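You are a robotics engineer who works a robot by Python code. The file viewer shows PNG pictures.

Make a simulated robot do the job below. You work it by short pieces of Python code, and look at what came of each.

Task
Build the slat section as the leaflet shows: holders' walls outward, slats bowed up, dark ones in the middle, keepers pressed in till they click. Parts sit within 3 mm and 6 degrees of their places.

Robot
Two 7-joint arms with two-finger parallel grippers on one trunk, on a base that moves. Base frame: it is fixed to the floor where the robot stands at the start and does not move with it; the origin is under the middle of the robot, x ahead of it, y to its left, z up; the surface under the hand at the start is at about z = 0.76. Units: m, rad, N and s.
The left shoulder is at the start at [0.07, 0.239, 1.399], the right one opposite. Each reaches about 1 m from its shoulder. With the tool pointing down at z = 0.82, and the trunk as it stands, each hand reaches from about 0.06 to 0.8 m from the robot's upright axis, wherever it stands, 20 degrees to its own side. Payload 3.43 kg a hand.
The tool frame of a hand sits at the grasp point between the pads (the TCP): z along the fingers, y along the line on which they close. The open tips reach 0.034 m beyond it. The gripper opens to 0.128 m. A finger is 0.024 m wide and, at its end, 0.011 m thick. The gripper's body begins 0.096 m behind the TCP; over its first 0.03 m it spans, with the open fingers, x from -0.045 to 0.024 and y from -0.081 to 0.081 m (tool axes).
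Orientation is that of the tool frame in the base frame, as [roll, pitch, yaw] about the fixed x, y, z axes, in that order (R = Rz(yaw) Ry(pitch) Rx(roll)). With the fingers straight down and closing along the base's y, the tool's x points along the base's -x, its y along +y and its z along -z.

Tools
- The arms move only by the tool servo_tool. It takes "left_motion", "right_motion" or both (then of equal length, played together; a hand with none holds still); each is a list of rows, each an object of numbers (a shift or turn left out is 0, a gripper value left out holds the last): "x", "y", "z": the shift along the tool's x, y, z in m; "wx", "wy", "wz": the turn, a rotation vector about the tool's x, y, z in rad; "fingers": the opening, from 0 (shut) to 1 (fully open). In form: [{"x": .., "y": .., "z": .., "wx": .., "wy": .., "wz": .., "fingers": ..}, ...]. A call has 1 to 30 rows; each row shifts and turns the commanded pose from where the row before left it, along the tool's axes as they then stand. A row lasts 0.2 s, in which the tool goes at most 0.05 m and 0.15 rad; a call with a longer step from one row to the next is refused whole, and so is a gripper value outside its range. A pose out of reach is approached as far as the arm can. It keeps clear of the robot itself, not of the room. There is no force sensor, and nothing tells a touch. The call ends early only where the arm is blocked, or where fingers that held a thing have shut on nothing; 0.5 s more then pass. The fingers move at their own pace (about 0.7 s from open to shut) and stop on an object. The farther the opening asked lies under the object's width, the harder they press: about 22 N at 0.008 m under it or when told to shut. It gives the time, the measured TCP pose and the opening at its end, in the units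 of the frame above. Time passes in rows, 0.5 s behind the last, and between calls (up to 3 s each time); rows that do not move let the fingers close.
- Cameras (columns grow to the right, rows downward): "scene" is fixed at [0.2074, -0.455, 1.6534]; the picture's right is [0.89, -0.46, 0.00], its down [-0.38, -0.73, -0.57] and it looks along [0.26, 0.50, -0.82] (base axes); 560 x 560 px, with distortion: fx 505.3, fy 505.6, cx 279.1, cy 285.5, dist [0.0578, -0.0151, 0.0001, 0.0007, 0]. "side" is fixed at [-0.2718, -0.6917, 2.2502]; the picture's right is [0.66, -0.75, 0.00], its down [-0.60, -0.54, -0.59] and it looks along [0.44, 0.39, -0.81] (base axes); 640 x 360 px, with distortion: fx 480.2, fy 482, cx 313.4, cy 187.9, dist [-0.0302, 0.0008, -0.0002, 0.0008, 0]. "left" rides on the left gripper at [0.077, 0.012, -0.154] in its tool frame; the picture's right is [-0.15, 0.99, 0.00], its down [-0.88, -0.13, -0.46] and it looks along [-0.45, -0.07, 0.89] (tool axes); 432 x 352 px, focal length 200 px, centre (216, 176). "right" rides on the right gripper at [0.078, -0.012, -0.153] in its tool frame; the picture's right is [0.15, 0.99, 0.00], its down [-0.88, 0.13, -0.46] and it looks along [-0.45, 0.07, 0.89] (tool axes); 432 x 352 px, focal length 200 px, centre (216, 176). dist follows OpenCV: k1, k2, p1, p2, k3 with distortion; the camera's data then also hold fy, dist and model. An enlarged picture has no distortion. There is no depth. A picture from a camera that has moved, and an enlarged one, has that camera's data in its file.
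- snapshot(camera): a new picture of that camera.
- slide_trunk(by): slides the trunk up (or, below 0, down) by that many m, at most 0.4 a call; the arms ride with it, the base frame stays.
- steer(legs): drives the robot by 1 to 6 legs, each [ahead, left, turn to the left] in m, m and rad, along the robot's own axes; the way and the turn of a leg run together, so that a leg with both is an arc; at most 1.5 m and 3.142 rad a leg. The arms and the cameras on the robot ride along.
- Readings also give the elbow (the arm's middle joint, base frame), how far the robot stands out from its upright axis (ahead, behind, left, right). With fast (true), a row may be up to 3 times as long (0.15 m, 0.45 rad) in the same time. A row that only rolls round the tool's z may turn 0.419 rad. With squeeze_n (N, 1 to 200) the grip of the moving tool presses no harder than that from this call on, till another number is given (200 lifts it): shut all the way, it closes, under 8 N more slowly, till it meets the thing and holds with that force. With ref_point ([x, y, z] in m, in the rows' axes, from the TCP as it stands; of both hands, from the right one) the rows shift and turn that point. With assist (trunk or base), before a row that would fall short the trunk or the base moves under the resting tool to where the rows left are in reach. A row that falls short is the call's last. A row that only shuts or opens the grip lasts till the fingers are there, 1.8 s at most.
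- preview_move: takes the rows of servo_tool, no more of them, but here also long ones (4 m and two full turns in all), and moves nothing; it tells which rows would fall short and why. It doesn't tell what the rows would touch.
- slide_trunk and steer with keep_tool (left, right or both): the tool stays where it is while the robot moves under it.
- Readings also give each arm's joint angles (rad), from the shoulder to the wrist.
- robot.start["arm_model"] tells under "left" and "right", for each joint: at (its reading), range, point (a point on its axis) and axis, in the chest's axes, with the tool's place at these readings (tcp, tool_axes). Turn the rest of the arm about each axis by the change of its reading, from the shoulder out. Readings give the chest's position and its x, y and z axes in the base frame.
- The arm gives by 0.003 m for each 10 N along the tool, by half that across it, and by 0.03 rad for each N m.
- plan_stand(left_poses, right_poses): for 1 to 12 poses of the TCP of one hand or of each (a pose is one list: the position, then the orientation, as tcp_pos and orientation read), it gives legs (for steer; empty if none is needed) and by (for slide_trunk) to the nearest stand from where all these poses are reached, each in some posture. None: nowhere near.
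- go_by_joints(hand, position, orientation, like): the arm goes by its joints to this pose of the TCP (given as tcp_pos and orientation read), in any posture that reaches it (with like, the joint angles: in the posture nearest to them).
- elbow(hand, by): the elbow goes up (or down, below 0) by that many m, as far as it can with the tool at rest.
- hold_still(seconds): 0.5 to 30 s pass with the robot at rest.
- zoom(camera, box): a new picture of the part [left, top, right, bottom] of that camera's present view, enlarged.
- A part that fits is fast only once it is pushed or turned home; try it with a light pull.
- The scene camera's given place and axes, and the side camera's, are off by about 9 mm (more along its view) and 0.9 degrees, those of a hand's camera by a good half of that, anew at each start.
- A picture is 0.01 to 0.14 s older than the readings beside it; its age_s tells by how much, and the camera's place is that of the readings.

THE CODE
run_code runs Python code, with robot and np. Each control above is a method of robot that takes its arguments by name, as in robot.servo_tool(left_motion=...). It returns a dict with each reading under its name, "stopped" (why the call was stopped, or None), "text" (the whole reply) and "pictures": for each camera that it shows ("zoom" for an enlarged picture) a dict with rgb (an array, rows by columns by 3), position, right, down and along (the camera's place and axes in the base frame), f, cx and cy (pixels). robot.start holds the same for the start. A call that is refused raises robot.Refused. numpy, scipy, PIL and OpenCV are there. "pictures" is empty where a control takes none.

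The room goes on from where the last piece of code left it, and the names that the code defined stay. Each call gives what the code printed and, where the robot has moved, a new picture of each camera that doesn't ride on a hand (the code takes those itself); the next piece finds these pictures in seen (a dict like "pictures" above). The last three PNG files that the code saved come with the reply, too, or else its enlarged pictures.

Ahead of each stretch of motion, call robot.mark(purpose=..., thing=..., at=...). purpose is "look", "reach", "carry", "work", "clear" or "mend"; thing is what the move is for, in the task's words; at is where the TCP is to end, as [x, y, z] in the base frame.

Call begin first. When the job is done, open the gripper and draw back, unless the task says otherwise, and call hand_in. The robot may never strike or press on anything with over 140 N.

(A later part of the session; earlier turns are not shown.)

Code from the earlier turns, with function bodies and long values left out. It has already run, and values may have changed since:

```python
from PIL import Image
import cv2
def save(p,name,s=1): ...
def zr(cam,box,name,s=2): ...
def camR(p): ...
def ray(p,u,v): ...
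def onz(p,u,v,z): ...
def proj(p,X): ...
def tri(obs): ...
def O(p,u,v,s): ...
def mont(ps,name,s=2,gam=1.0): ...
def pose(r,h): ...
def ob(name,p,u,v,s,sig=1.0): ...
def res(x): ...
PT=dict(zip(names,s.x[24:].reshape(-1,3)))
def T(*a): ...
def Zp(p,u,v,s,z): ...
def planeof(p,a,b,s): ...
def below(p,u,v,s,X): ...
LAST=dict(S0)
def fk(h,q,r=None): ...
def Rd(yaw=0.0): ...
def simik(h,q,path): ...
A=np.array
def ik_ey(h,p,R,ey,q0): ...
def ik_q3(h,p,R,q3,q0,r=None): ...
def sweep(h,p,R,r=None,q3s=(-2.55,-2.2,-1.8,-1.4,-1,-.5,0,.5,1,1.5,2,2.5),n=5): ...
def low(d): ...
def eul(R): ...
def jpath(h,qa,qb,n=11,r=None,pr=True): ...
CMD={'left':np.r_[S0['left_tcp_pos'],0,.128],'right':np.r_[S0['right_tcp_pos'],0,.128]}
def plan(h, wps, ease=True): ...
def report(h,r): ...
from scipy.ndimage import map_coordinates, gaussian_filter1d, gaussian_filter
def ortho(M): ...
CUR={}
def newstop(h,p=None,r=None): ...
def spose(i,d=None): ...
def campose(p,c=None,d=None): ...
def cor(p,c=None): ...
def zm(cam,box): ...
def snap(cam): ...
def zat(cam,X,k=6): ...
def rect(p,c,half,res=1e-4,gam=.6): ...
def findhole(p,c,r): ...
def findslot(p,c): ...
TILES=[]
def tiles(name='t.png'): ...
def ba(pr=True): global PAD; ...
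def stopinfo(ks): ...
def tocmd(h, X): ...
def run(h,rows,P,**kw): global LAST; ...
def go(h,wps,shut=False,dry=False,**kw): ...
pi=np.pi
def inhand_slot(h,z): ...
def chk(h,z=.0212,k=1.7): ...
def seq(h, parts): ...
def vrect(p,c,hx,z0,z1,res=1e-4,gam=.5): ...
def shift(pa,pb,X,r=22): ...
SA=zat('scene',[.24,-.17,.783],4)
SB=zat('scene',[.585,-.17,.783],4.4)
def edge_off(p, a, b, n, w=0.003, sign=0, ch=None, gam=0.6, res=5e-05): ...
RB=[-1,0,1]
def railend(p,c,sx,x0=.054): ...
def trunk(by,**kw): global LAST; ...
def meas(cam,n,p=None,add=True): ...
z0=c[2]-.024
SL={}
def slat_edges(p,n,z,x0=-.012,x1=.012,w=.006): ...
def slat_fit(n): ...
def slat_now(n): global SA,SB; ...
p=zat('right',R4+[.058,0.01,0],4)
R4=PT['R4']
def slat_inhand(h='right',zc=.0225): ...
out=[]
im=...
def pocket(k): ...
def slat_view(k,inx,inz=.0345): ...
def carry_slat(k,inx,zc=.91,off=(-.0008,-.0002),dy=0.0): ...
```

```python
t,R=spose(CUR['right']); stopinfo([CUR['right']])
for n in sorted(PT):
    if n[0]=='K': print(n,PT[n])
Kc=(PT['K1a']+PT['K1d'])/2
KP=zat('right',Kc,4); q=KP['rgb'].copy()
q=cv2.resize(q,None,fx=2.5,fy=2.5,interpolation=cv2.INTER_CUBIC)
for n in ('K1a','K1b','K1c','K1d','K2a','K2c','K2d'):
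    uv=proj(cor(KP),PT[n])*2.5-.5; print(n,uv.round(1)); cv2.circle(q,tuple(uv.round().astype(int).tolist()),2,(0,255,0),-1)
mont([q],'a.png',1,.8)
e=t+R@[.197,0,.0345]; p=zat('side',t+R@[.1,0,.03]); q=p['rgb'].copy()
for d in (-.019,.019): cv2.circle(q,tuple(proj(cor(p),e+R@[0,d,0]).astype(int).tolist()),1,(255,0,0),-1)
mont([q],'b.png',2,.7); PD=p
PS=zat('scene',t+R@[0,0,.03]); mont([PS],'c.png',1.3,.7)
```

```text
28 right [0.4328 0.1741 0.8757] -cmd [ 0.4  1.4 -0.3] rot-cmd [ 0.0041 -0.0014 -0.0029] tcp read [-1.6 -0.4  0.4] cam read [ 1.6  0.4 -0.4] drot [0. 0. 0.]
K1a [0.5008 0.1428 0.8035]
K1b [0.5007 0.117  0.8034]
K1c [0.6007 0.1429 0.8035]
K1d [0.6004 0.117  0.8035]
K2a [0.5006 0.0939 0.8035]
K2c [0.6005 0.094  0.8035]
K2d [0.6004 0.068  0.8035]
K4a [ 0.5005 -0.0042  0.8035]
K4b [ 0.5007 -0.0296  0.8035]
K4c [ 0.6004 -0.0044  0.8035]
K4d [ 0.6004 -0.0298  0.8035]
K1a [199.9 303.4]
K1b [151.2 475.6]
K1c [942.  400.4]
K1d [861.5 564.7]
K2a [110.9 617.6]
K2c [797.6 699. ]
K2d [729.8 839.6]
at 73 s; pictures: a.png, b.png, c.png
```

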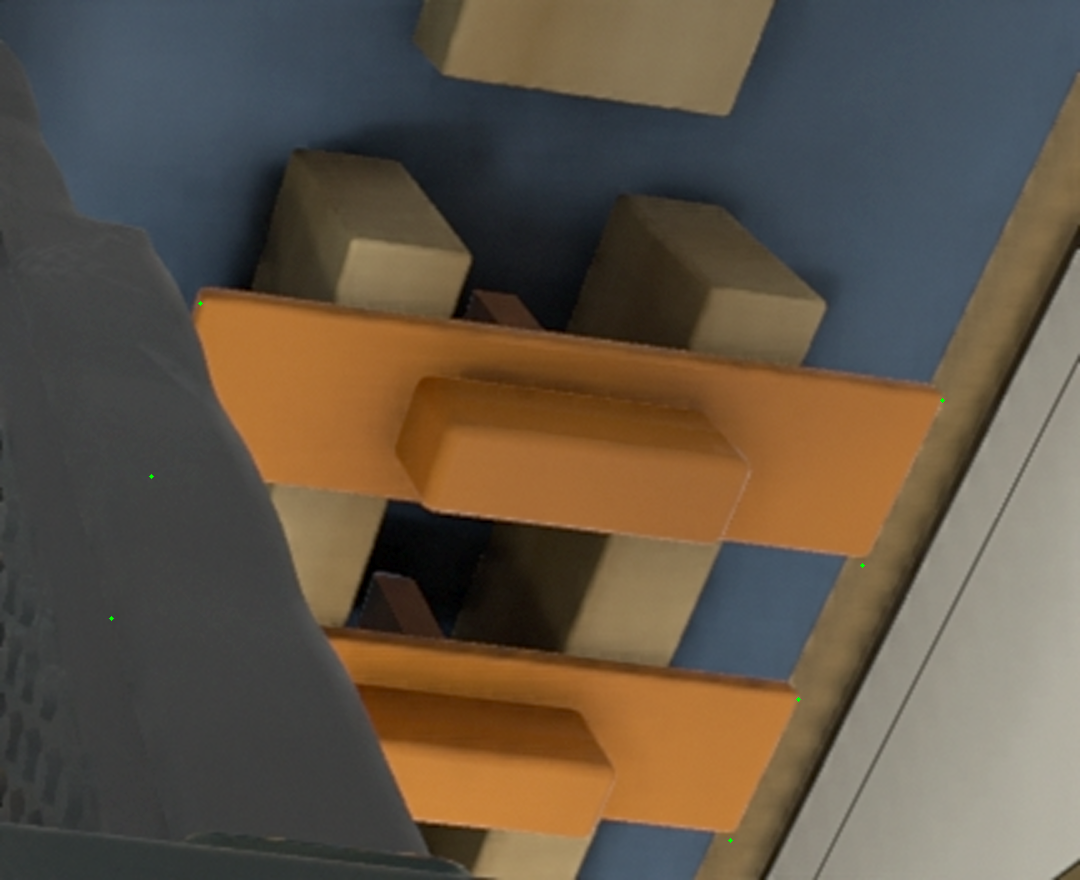

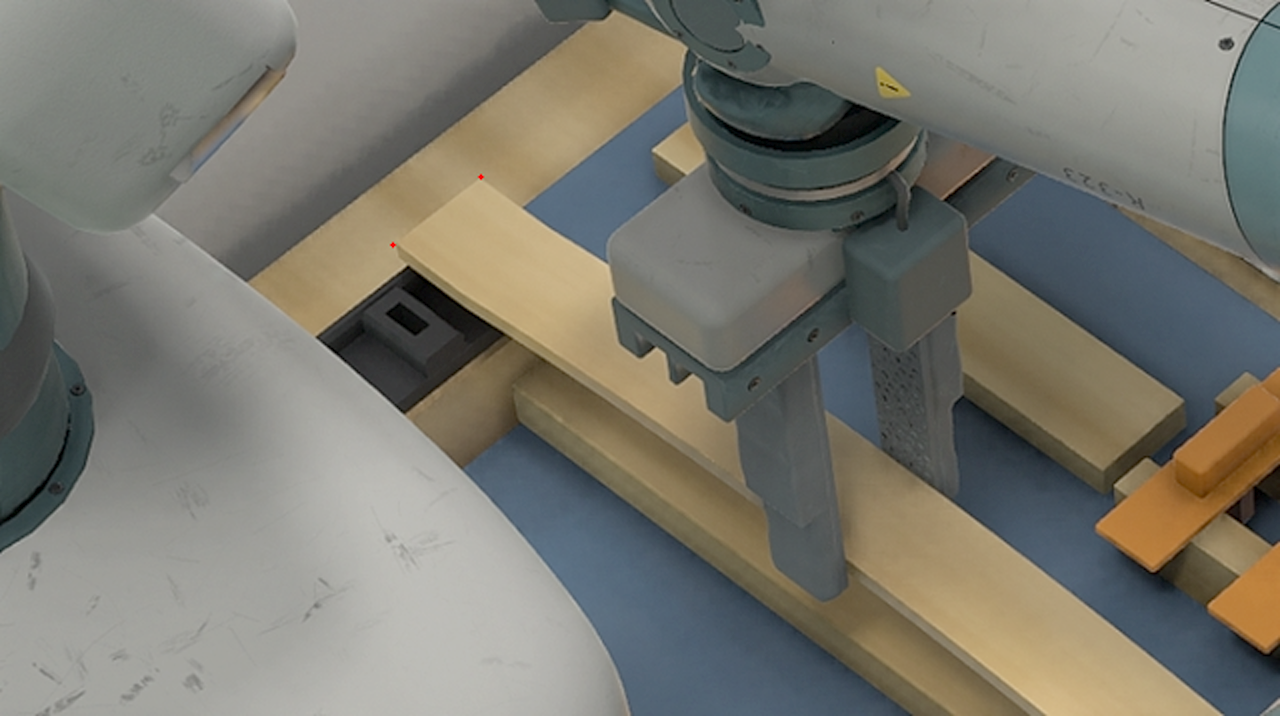

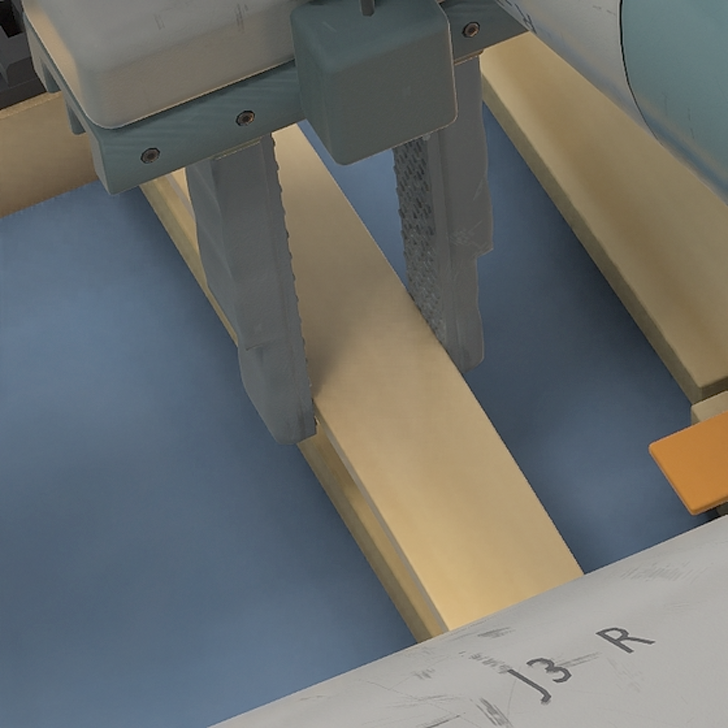

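```python
i=CUR['right']
for n,uv in (('K1a',(202,299)),('K1c',(945,395)),('K1d',(867,556)),('K2c',(800,692)),('K2d',(734,833))): ob(n,KP,*uv,2.5,1)
ob((i,-1,-1),PS,316,435,1.3,1.5); meas('side','PL4_'); meas('scene','PL4_')
ba(False); stopinfo([27,i]); TILES.clear()
def slat_err(k,inx,inyaw=0.0,inz=.0345):
    t,R=spose(CUR['right']); a,b=pocket(k); E=[]
    for s,P_ in ((1,a),(-1,b)):
        E.append(t+R@[inx+s*.197,s*.197*inyaw,inz]-P_-[0,s*.0122,0])
    print('ends off target mm',(A(E)*1e3).round(1).tolist()); return A(E)
E=slat_err(3,-.0003,.0005)
t,R=spose(i)
print('scene: slat +x edge',edge_off(PS,t+R@[-.02,.019,.0225],t+R@[-.04,.019,.0232],R[:,1],.003,ch=RB))
print('side: end',edge_off(PD,t+R@[.1967,-.014,.0345],t+R@[.1967,.014,.0345],R[:,0],.003),'edge',edge_off(PD,t+R@[.16,.019,.0335],t+R@[.17,.019,.0345],R[:,1],.003,ch=RB))
Image.fromarray(np.zeros((8,8,3),np.uint8)).save('n.png')
```

```text
side PL4_ [ 0.1  -0.15] [6.4, 14.3, 0.094] 
scene PL4_ [-0.05  0.  ] [6.5, 14.6, 0.138] 
rms 0.27 []
27 right [ 0.4162 -0.0935  0.8201] -cmd [ 0.4 -1.1  0.6] rot-cmd [0.0014 0.0005 0.0009] tcp read [-1.4  0.4 -0.8] cam read [ 1.9 -0.9  0.2] drot [0.0001 0.     0.0001]
28 right [0.4325 0.1735 0.8756] -cmd [ 0.1  0.8 -0.4] rot-cmd [ 0.0039 -0.0018 -0.0032] tcp read [-1.3  0.2  0.5] cam read [ 1.9  1.  -0.3] drot [-0.0002 -0.0003 -0.0003]
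ends off target mm [[1.6, 1.3, 16.4], [0.1, 0.9, 14.9]]
scene: slat +x edge (0.0003500000000000087, 0.012163311395335073)
side: end (0.001200000000000011, 0.011383592703967164) edge (0.0008000000000000099, 0.00857472112102127)
at 73 s; pictures: n.png
```

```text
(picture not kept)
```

```python
def lower_slat(E):
    global z0
    c=CMD['right'].copy(); m=E.mean(0); z0=c[2]-m[2]-.0017; g=A([c[0]-m[0],c[1]-m[1],z0-.0015]); yw=c[3]+(E[0,0]-E[1,0])/.394
    go('right',[(2,[g[0],g[1],c[2]-.004],yw,None),(5,g,None,None)])
lower_slat(E)
E2=slat_err(3,-.0003,.0005); slat_inhand()
a,b=pocket(3); mont([zat('side',a)],'a.png',2,.6)
```

```text
right stopped: None | t 74.7 tcp [0.4321 0.1721 0.8576] minus cmd mm [0.6 0.6 0.5] rot err [0.003  0.0006 0.0024] grip 0.0377
   q [1.203, -0.103, -1.695, 1.635, -1.948, 1.515, 0.195] elbow [0.463, -0.1622, 1.1252] chest [0.0062, 0.0018, 1.281] base [-0.0048, 0.0034, 0.003] out [0.705, 0.299, 0.431, 0.304]
ends off target mm [[-0.7, 0.4, -2.4], [1.4, -0.0, -2.7]]
[[100.0, 0.82, 39.55], [60.0, 0.5, 39.1], [20.0, 0.27, 38.65], [-40.0, 0.1, 38.5]] in-hand yaw 0.0051 y 0.00025
at 75 s; pictures: scene, side, a.png
```

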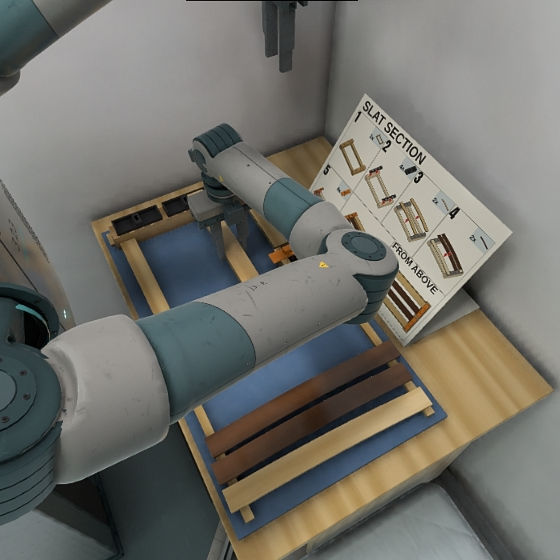

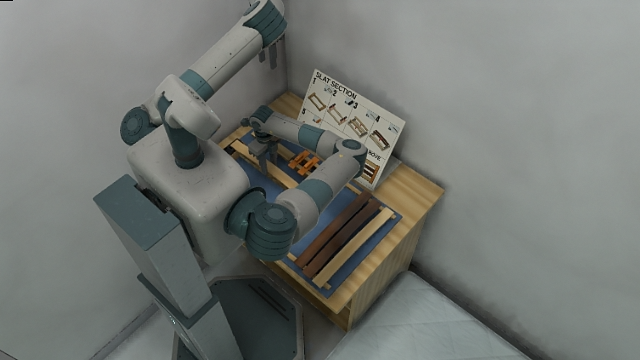

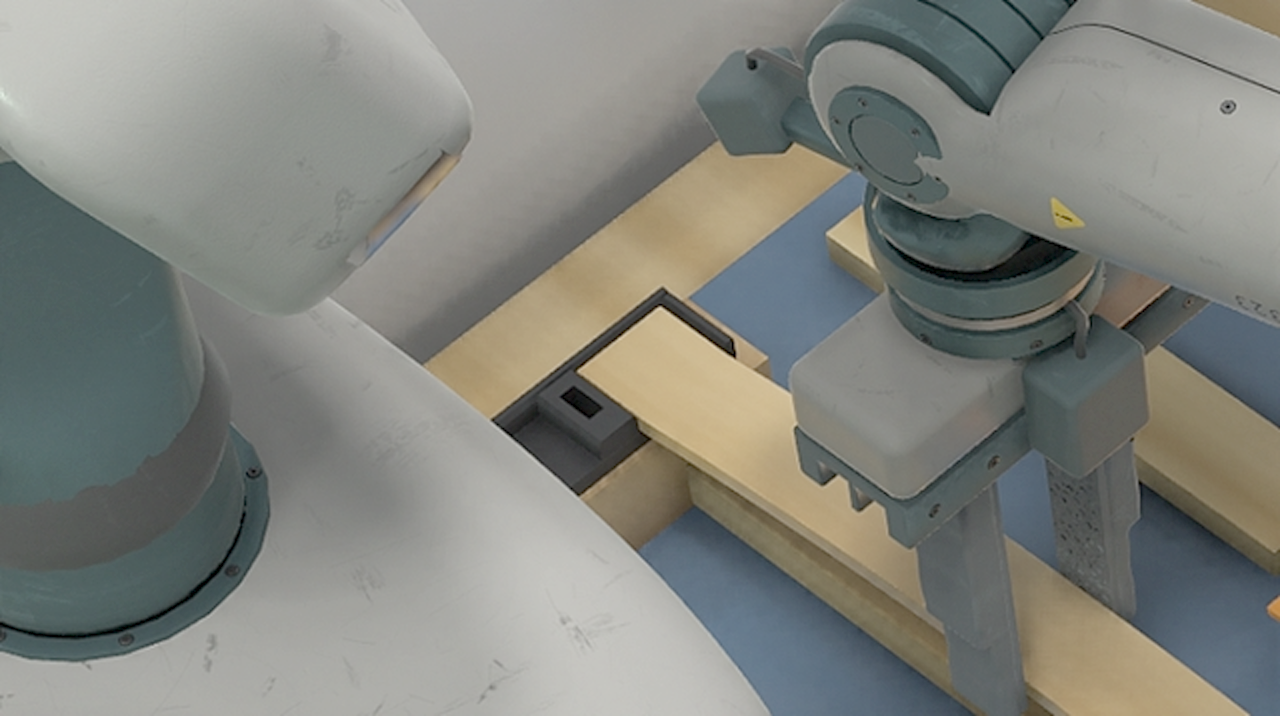

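```python
def level(k,cam='side',ys=(.15,.1,-.06,-.1,-.13)):
    a,b=pocket(k); m=(a+b)/2; o=[]
    for y in ys:
        z=-.0017+.012*max(0,1-(y/.167)**2); X=m+[.019,y,z]; p=zat(cam,X); d,s=edge_off(p,X-[0,.006,0],X+[0,.006,0],[1,0,0],.005,ch=RB); o.append((y,round(d*1e3,1),round(s,3)))
    print(cam,o)
level(3); a,b=pocket(3); mont([zat('side',(a+b)/2+[0,-.08,0])],'a.png',1.5,.6)
```

```text
side [(0.15, 0.1, 0.003), (0.1, -1.6, 0.001), (-0.06, 0.5, 0.008), (-0.1, 0.6, 0.008), (-0.13, 0.7, 0.008)]
at 75 s; pictures: a.png
```

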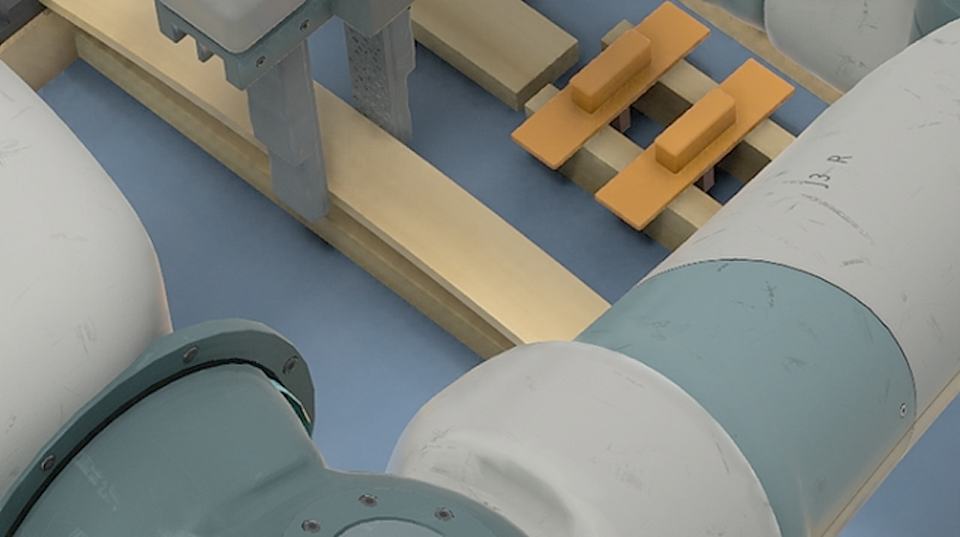

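```python
def release_and_reach(thing0,thing1,g,yaw,w,wopen=.045,zc=.89):
    c=CMD['right'].copy()
    robot.mark(purpose='clear',thing=thing0,at=[c[0],c[1],.882])
    run('right',*seq('right',[[(1,[c[0],c[1],z0],None,None)],wopen,[(2,[c[0],c[1],.882],None,None)]]))
    robot.mark(purpose='reach',thing=thing1,at=[g[0],g[1],.82])
    f=lambda s:c[:2]+(A(g[:2])-c[:2])*s
    go('right',[(7,[*f(.48),zc+.005],c[3]+.5*(yaw-c[3]),w),(8,[*f(.99),zc-.02],yaw,None),(3,g,yaw,None)])
S,yw=SL['D']
release_and_reach('light slat','light slat',[S[0],S[1]+.0008,.84],-pi+yw,.040)
def gaps(zt=.7975,half=.075):
    t,R=spose(CUR['right']); c=t+R@[.04,0,0]; c[2]=zt; p=zat('right',c,2.6)
    xs=np.arange(.06,.02,-1.25e-4); ys=np.arange(-half,half,1.25e-4)
    G=t+xs[:,None,None]*R[:,0]+ys[None,:,None]*R[:,1]+(t[2]-zt)*R[:,2]; G[...,2]=zt-.012*(xs[:,None]/.167)**2; uv=proj(cor(p),G)-.5; im=(p['rgb']/255.)**.6
    im=(255*np.stack([map_coordinates(im[...,k],[uv[...,1],uv[...,0]],order=1,mode='nearest') for k in range(3)],-1)).astype(np.uint8)
    g=np.abs(gaussian_filter1d(im[160:280].astype(float).mean(0),2,axis=0,order=1)).sum(1)
    from scipy.signal import find_peaks
    k,_=find_peaks(g,height=2); print('edges in tool y (mm):',[(round(float(ys[j]*1e3),1),round(float(g[j]))) for j in k])
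    w=LAST['right_grip_width']/2
    for y in (-w-.011,-w,w,w+.011): im[-40:,int((y+half)/1.25e-4)]=(255,0,0)
    return im
mont([gaps()],'a.png',1); t,R=spose(CUR['right']); mont([zat('right',t+R@[0,0,.034],3),zat('side',t+R@[0,0,.034])],'b.png',1.4,.6)
a,b=pocket(3); mont([zat('scene',a)['rgb'][130:430,130:430],zat('scene',b)['rgb'][130:430,130:430]],'c.png',2,.6)
```

```text
right stopped: None | t 76.0 tcp [0.431  0.1715 0.8809] minus cmd mm [-0.5 -0.  -1.1] rot err [0.001  0.0026 0.0004] grip 0.0446
   q [1.234, -0.101, -1.667, 1.665, -1.915, 1.545, 0.213] elbow [0.4677, -0.1621, 1.1395] chest [0.0062, 0.0018, 1.281] base [-0.0048, 0.0034, 0.003] out [0.705, 0.299, 0.431, 0.304]
right stopped: None | t 80.4 tcp [ 0.408  -0.2608  0.8405] minus cmd mm [-1.8 -0.2  0.5] rot err [0.0017 0.003  0.0029] grip 0.0417
   q [0.965, 0.974, -1.503, 2.267, -2.112, 1.457, 1.335] elbow [0.2901, -0.5771, 1.135] chest [0.0057, -0.0011, 1.2831] base [-0.0048, 0.0034, 0.003] out [0.705, 0.299, 0.429, 0.647]
edges in tool y (mm): [(-73.2, 2), (-71.2, 17), (-33.7, 3), (-33.1, 9), (-32.1, 12), (-19.2, 38), (19.1, 22), (42.9, 10)]
at 80 s; pictures: scene, side, a.png, b.png, c.png
```

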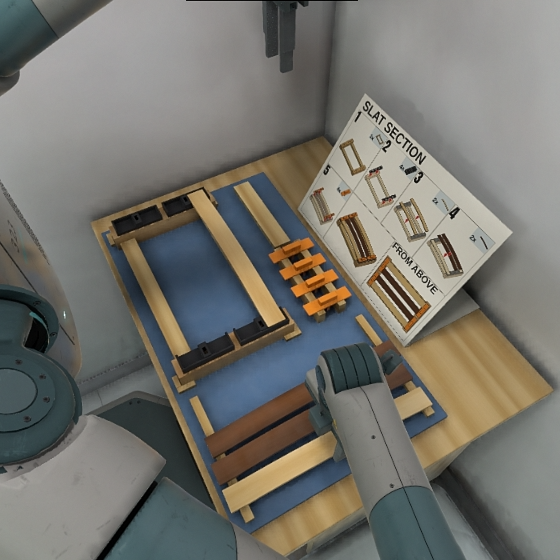

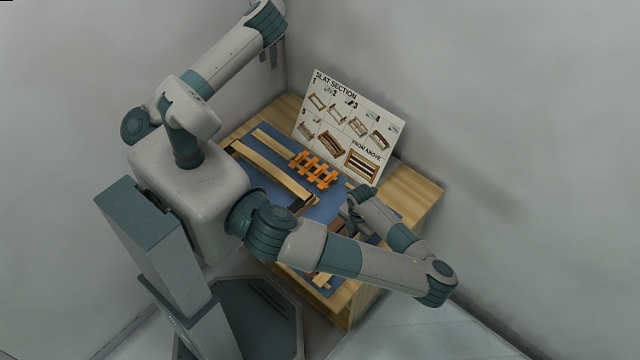

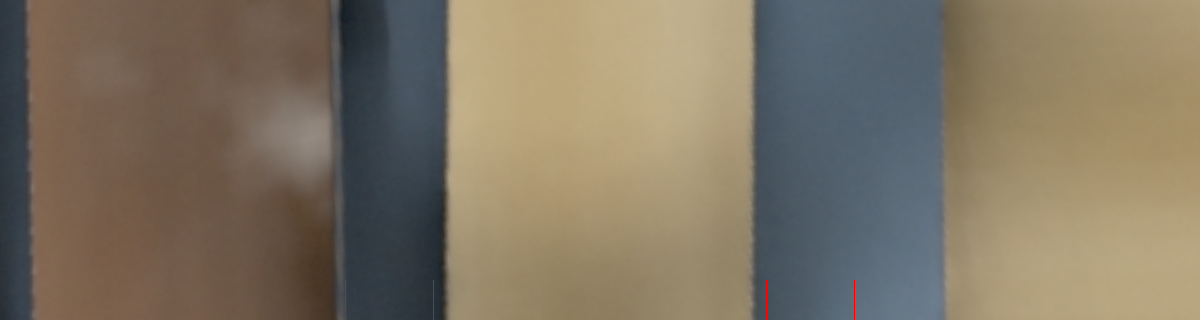

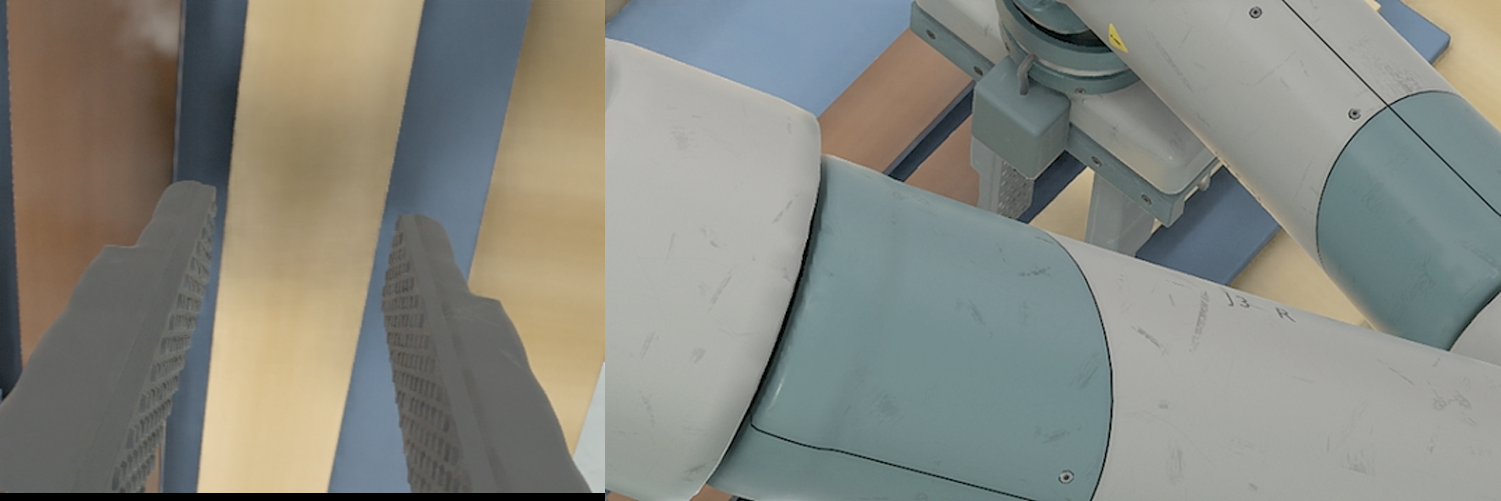

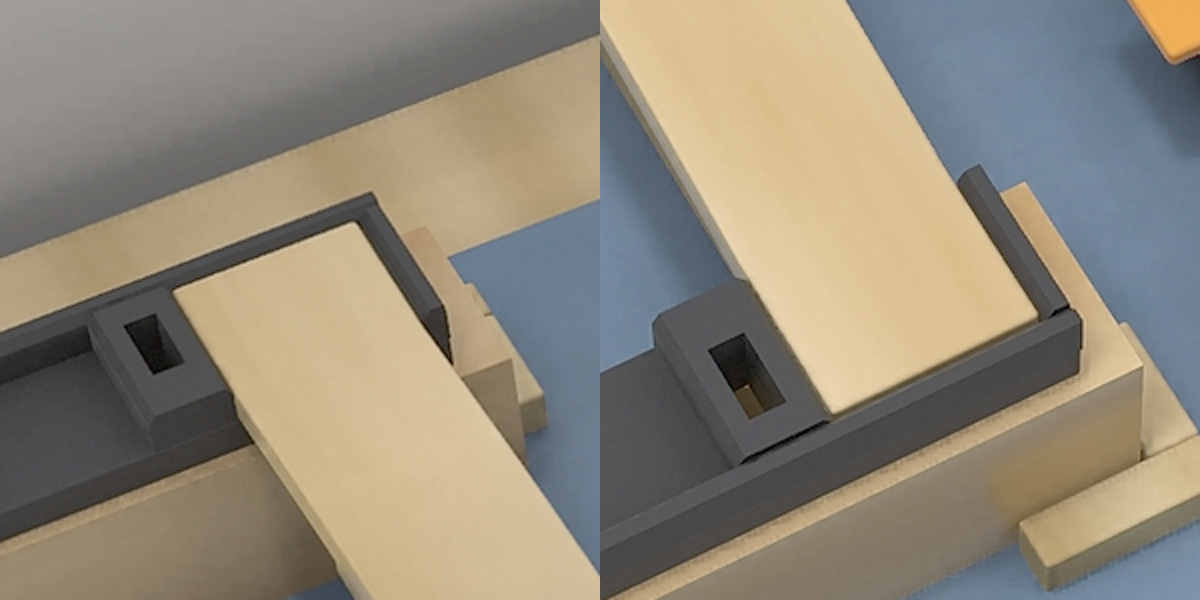

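```python
stopinfo([CUR['right']]); c=CMD['right'].copy(); t,R=spose(CUR['right'])
g=A([c[0]+.0007,c[1]-.00085,.8205])
go('right',[(1,[g[0],g[1],c[2]-.004],c[3]-.002,None),(4,g,None,None)],shut=True)
stopinfo([CUR['right']]); S,yw=slat_now('D'); SL['D']=(S,yw); SL['C']=slat_now('C'); k=slat_inhand()
t,R=spose(CUR['right']); print('slat centre in hand',R.T@(S-t))
PS=zat('scene',t+R@[0,0,-.02]); PD=zat('side',t+R@[0,0,-.02]); mont([PS],'a.png',1.5,.6); mont([PD],'b.png',2,.6)
```

```text
31 right [ 0.4089 -0.261   0.8404] -cmd [-1.  -0.4  0.4] rot-cmd [0.0022 0.0029 0.0034] tcp read [-0.9  0.2  0.1] cam read [ 0.9 -0.2 -0.1] drot [0. 0. 0.]
right stopped: None | t 81.9 tcp [ 0.4082 -0.26    0.8314] minus cmd mm [-2.3  1.5 10.9] rot err [ 0.0246 -0.0017  0.0009] grip 0.0377
   q [0.944, 0.976, -1.497, 2.243, -2.121, 1.419, 1.316] elbow [0.288, -0.5775, 1.1319] chest [0.0021, 0.0005, 1.2836] base [-0.0049, 0.0034, 0.003] out [0.703, 0.299, 0.429, 0.647]
32 right [ 0.4096 -0.2603  0.8315] -cmd [-0.9  1.1 11. ] rot-cmd [ 0.0243 -0.0015  0.0009] tcp read [-1.4  0.3 -0.1] cam read [ 1.4 -0.3  0.1] drot [0. 0. 0.]
D [ 0.4103 -0.2597  0.7855] -0.0259 0.3943
C [ 0.4103 -0.2097  0.7855] 0.0026 0.394
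[[100.0, -0.27, 35.75], [60.0, -0.35, 35.8], [20.0, -0.4, 35.8], [-40.0, -0.37, 35.65]] in-hand yaw 0.0007 y -0.00037
slat centre in hand [0.0007 0.0004 0.046 ]
at 82 s; pictures: scene, side, a.png, b.png
```

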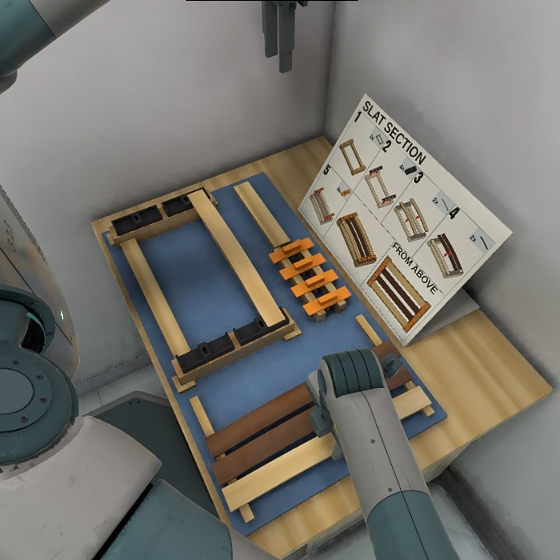

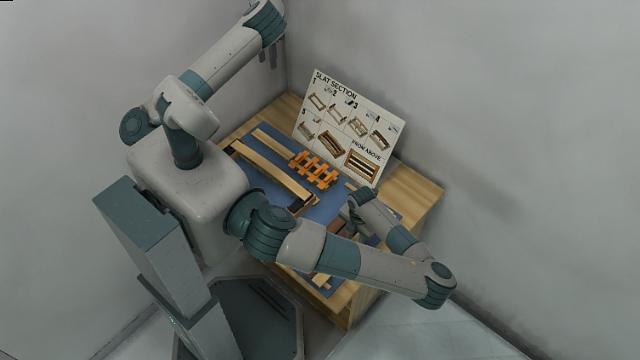

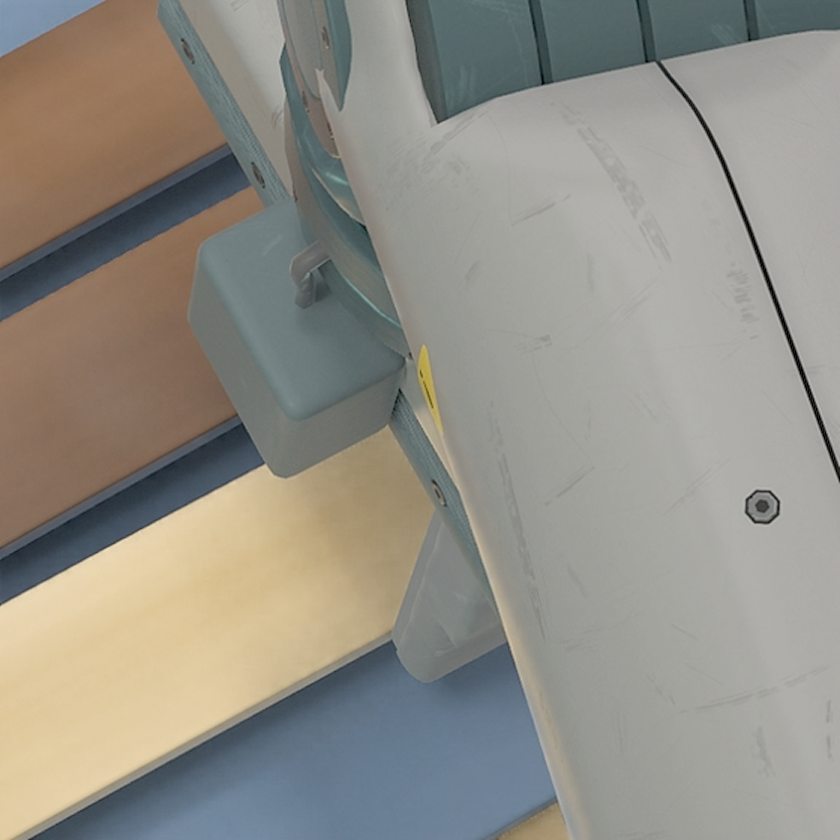

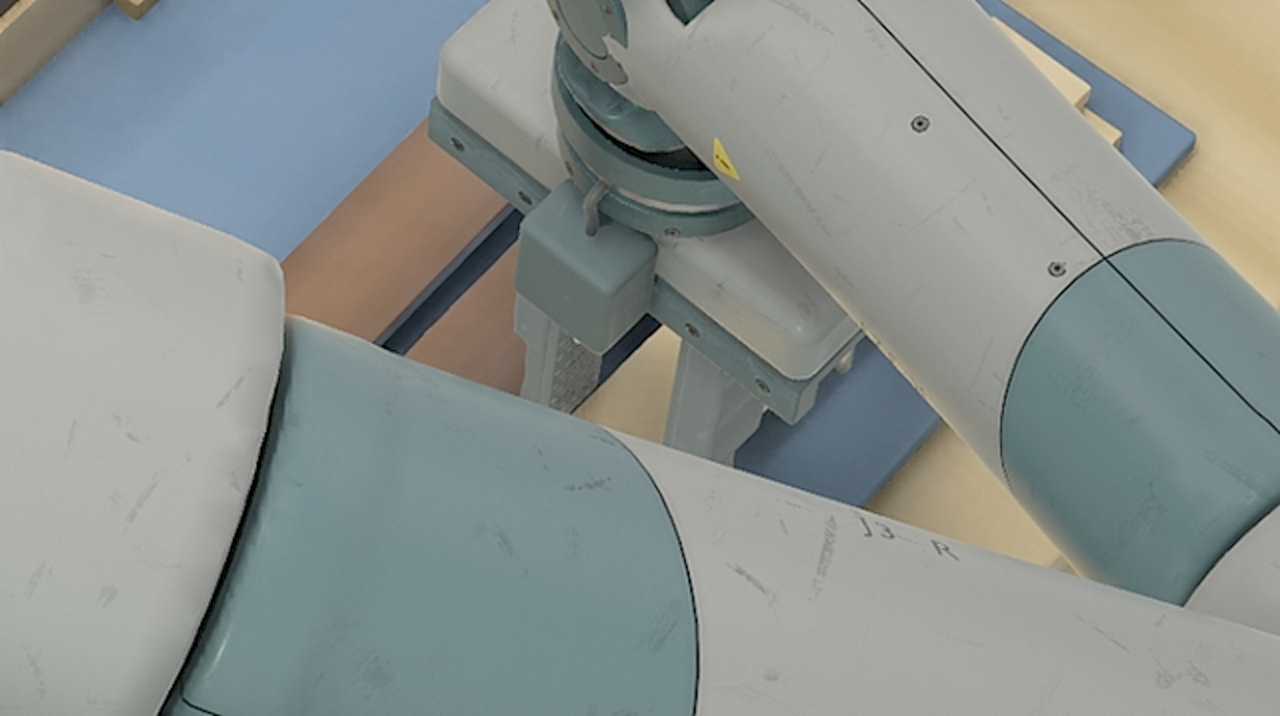

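```python
mont([gaps()],'a.png',1); mont([zat('right',t+R@[0,-.022,.034],6),zat('right',t+R@[0,.022,.034],6)],'b.png',1.6,.6)
```

```text
edges in tool y (mm): [(-68.7, 19), (-31.5, 3), (-30.7, 9), (-29.7, 13), (-19.1, 40), (19.1, 24), (45.1, 10)]
at 82 s; pictures: a.png, b.png
```

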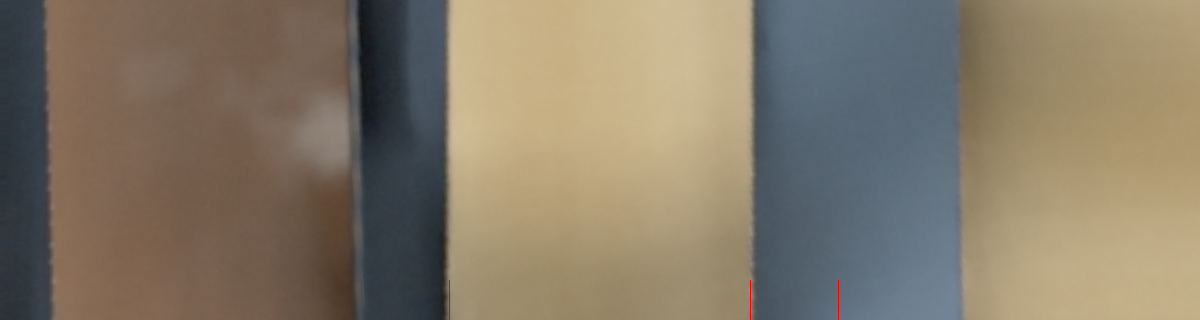

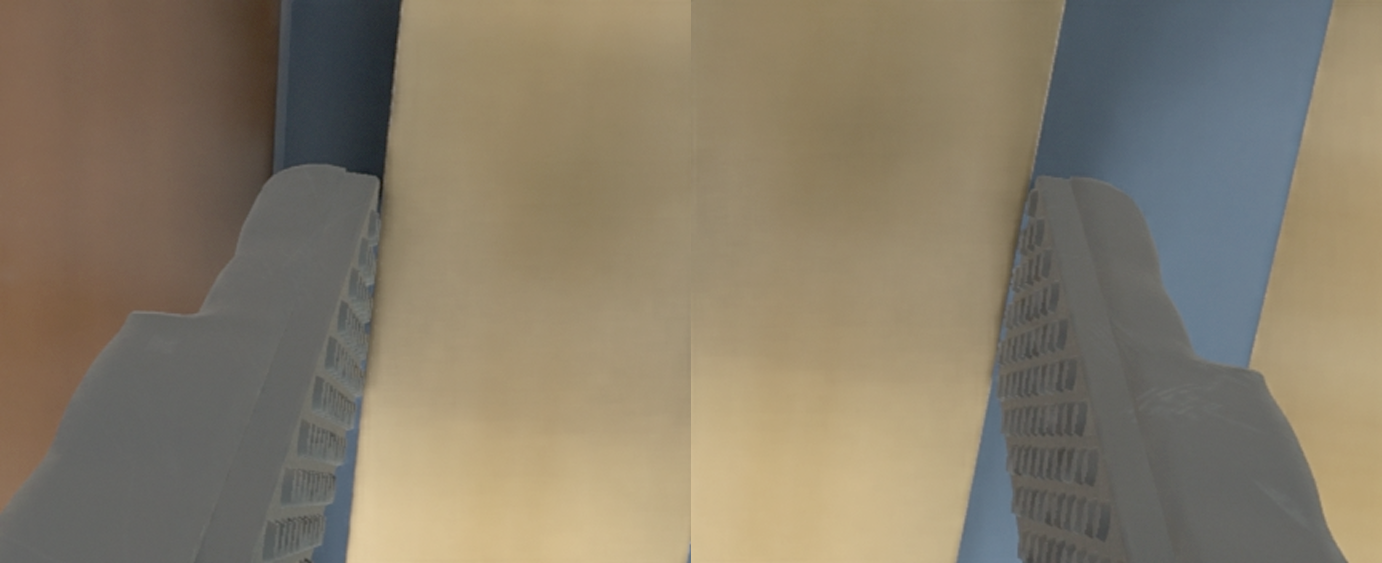

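```python
c=CMD['right'].copy()
robot.mark(purpose='mend',thing='light slat',at=[c[0],c[1]-.006,.82])
go('right',[(2,[c[0],c[1]+.0005,.8300],None,None),(3,[c[0],c[1]-.006,.8302],None,None)])
mont([gaps()],'a.png',1); S,yw=SL['D']; SL['D']=(S-[0,.0075,0],yw); SL['D']=slat_now('D'); SL['C']=slat_now('C')
```

```text
right stopped: None | t 83.4 tcp [ 0.4092 -0.2655  0.8327] minus cmd mm [-1.3  2.   2.5] rot err [0.0047 0.0029 0.0009] grip 0.0377
   q [0.948, 0.979, -1.499, 2.244, -2.124, 1.436, 1.316] elbow [0.2891, -0.5778, 1.1283] chest [0.0048, -0.0009, 1.2828] base [-0.0048, 0.0034, 0.003] out [0.704, 0.299, 0.429, 0.649]
edges in tool y (mm): [(-71.8, 8), (-71.2, 7), (-31.6, 6), (-19.1, 34), (19.3, 22), (39.0, 10)]
D [ 0.4108 -0.266   0.7855] -0.0269 0.3942
C [ 0.4114 -0.2096  0.7855] 0.0062 0.3951
at 84 s; pictures: scene, side, a.png
```

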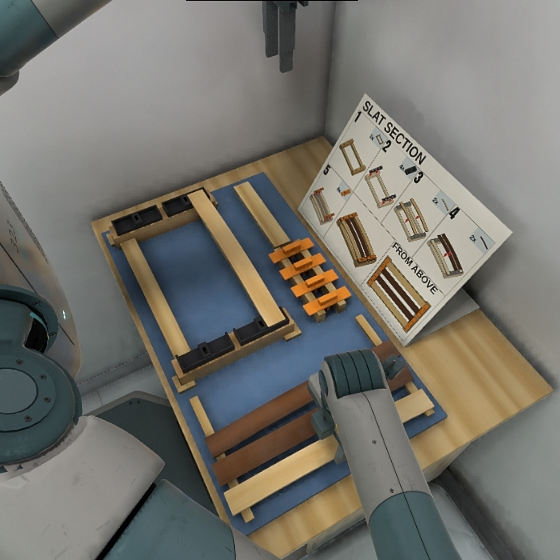

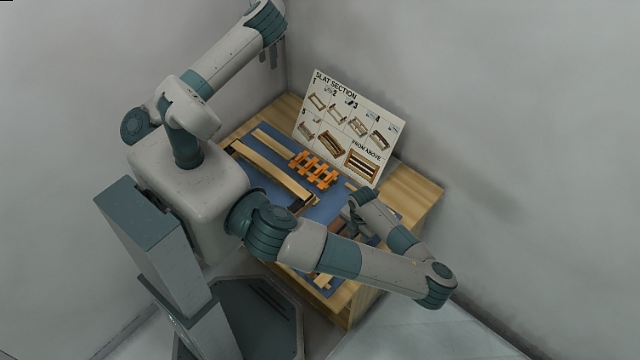

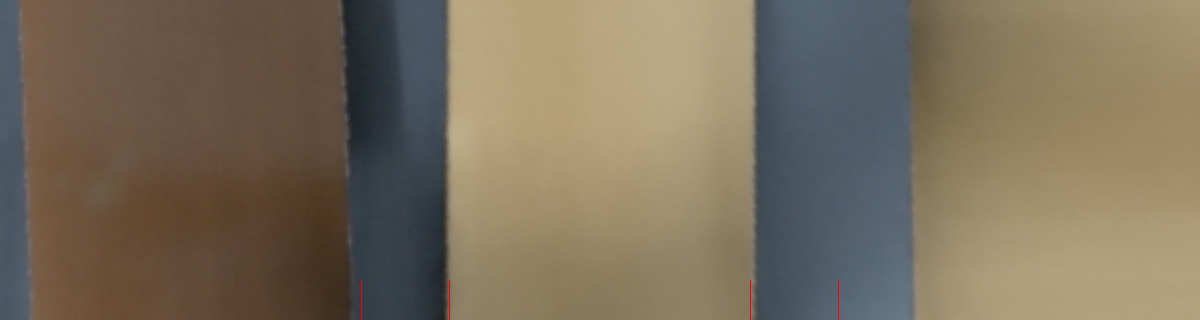

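```python
t,R=spose(CUR['right'])
mont([zat('right',t+R@[0.01,-.04,.034],2.5)],'a.png',2,.6); mont([zat('scene',[.25,-.21,.79],5),zat('scene',[.57,-.21,.79],5)],'b.png',1.2,.6); mont([zat('side',[.25,-.21,.79],6)],'c.png',1.5,.6)
```

```text
at 84 s; pictures: a.png, b.png, c.png
```

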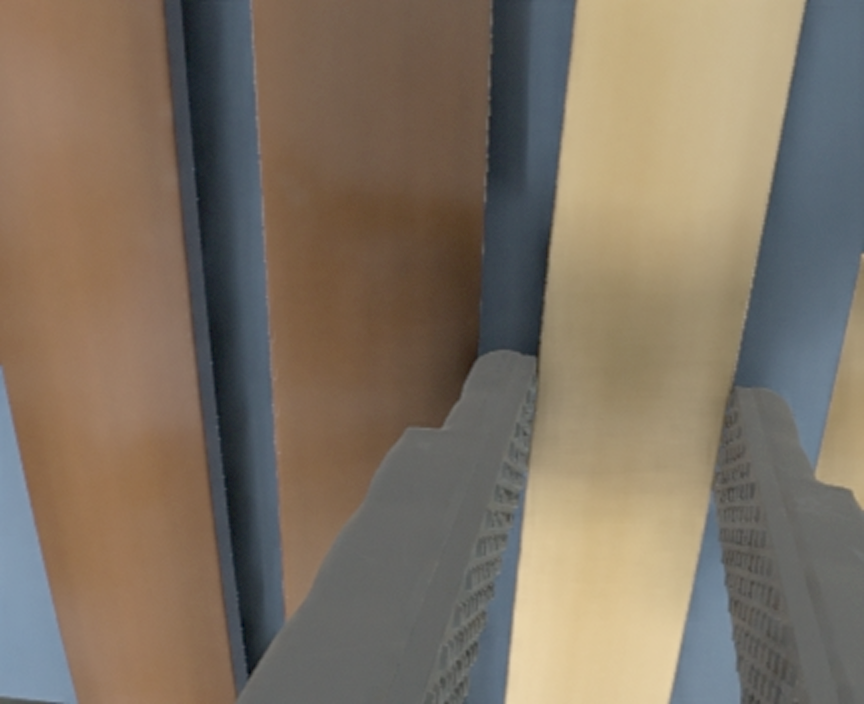

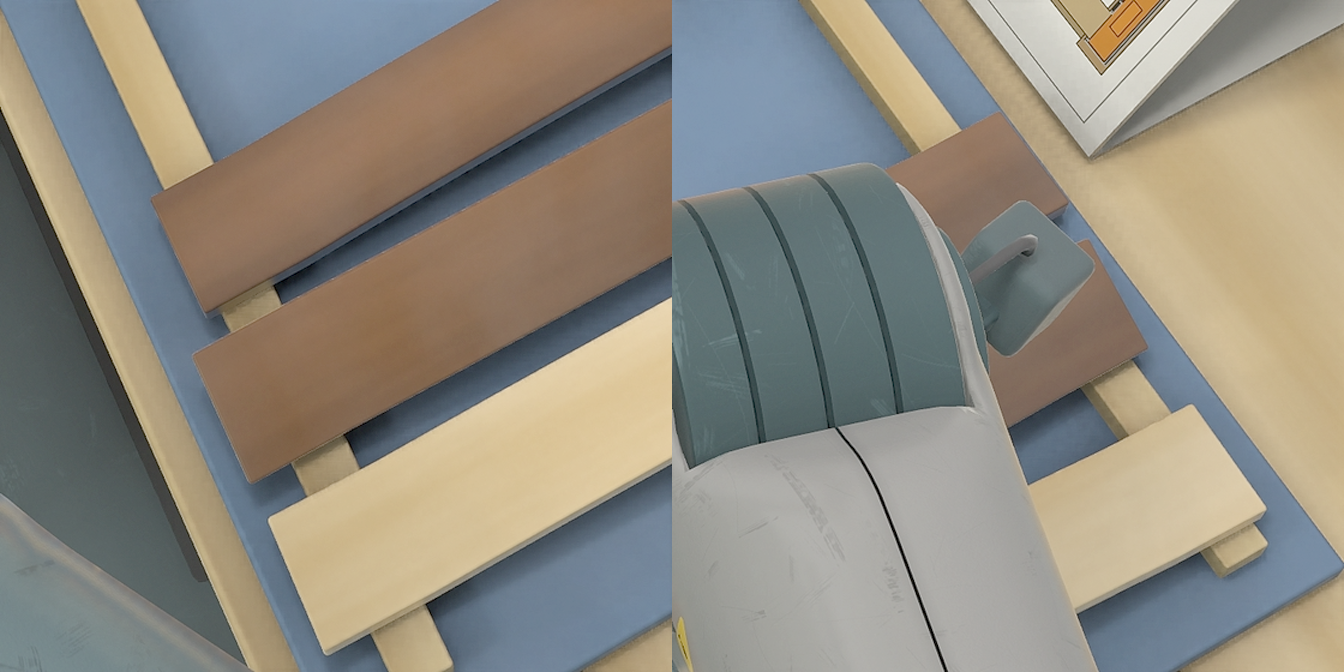

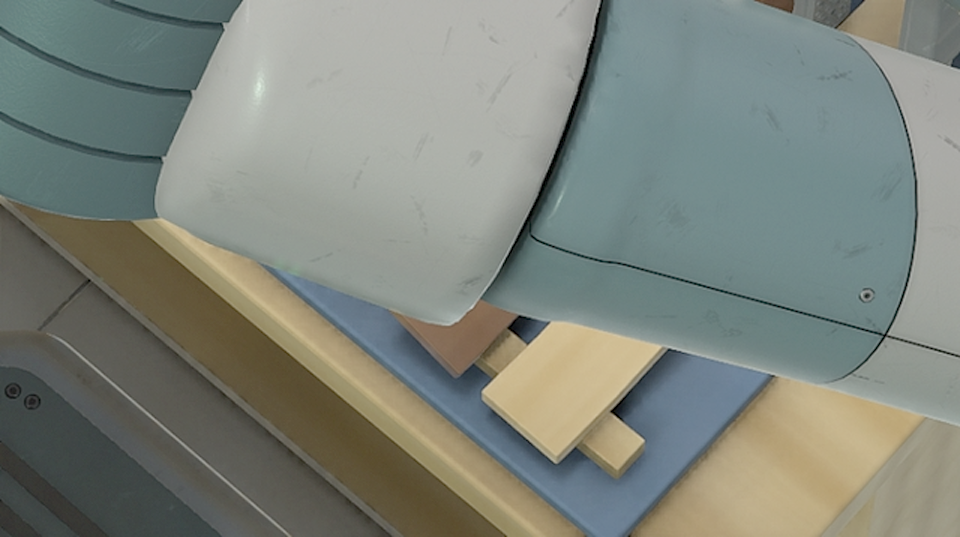

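```python
c=CMD['right'].copy()
run('right',*seq('right',[.042,[(3,[c[0],c[1]+.001,.8355],None,None)]]))
mont([gaps(half=.09)],'a.png',1)
for n in 'DCB': SL[n]=slat_now(n)
```

```text
right stopped: None | t 84.8 tcp [ 0.4103 -0.2662  0.8368] minus cmd mm [-0.2  0.3  1.3] rot err [ 0.0026 -0.0001 -0.0001] grip 0.0416
   q [0.969, 0.983, -1.513, 2.253, -2.115, 1.438, 1.326] elbow [0.2893, -0.5786, 1.1335] chest [0.0059, -0.0011, 1.282] base [-0.0048, 0.0034, 0.003] out [0.705, 0.299, 0.429, 0.649]
edges in tool y (mm): [(-40.5, 6), (-39.7, 5), (-38.6, 10), (-18.6, 35), (19.8, 22), (38.8, 10), (80.1, 14)]
D [ 0.4112 -0.2669  0.7855] -0.0283 0.3942
C [ 0.4109 -0.2098  0.7855] 0.0057 0.394
B [ 0.4187 -0.1626  0.7855] 0.0103 0.3939
at 85 s; pictures: scene, side, a.png
```

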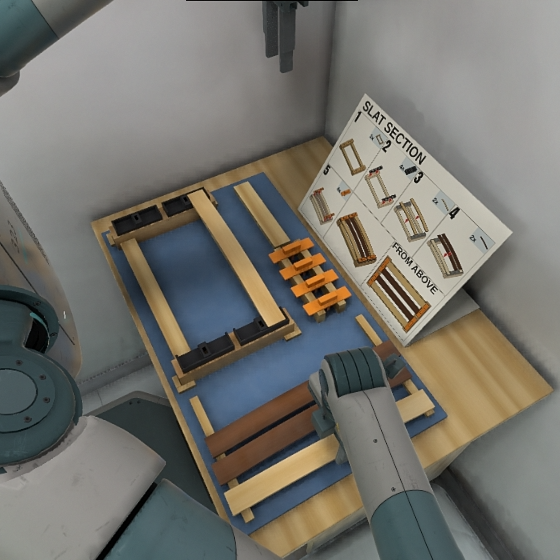

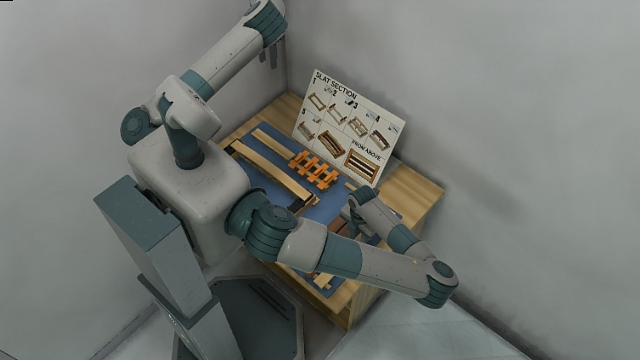

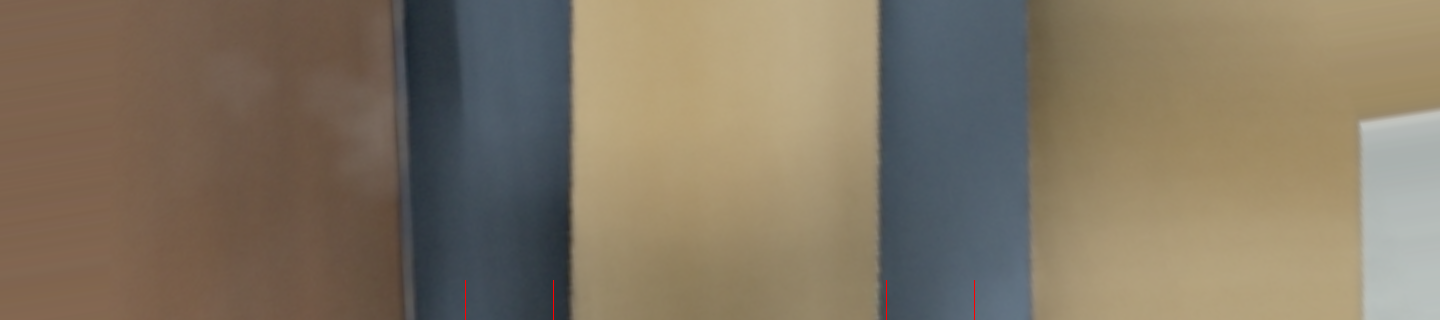

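```python
c=CMD['right'].copy(); g=A([c[0]+.0008,c[1]-.0006,.8198])
robot.mark(purpose='reach',thing='light slat',at=list(g))
go('right',[(1,[g[0],g[1],c[2]-.002],None,.045),(3,g,None,None)],shut=True)
stopinfo([CUR['right']]); S,yw=slat_now('D'); SL['D']=(S,yw); k=slat_inhand()
t,R=spose(CUR['right']); print('slat centre in hand',R.T@(S-t))
PS=zat('scene',t+R@[0,0.02,.02]); q=cv2.resize(PS['rgb'][180:400,180:400],None,fx=4,fy=4,interpolation=cv2.INTER_CUBIC)
for X in ([-.0117,.0195,.034],[-.0117,.0195,0.0],[-.0117,.0195,-.03]):
    uv=(proj(cor(PS),t+R@X)-180)*4-.5; print(uv); cv2.circle(q,tuple(uv.round().astype(int).tolist()),2,(255,0,0),-1)
mont([q],'a.png',1,.55)
```

```text
right stopped: None | t 86.4 tcp [ 0.4102 -0.2674  0.8218] minus cmd mm [-1.1 -0.3  2. ] rot err [0.0046 0.0019 0.0019] grip 0.0376
   q [0.946, 0.976, -1.522, 2.227, -2.14, 1.412, 1.314] elbow [0.2851, -0.5734, 1.1282] chest [0.0058, -0.0011, 1.282] base [-0.0048, 0.0034, 0.003] out [0.704, 0.299, 0.429, 0.648]
35 right [ 0.4114 -0.2678  0.8211] -cmd [ 0.1 -0.7  1.3] rot-cmd [0.004  0.0016 0.0006] tcp read [-1.2  0.4  0.7] cam read [ 1.2 -0.4 -0.7] drot [0. 0. 0.]
D [ 0.4108 -0.2669  0.7855] -0.0285 0.3943
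[[100.0, 0.1, 38.1], [60.0, 0.05, 38.1], [20.0, 0.0, 38.2], [-40.0, -0.05, 38.0]] in-hand yaw 0.0011 y -1e-05
slat centre in hand [-0.0006 -0.0008  0.0356]
[246.1943 564.58  ]
[289.992  427.0982]
[331.1907 297.7744]
at 86 s; pictures: scene, side, a.png
```

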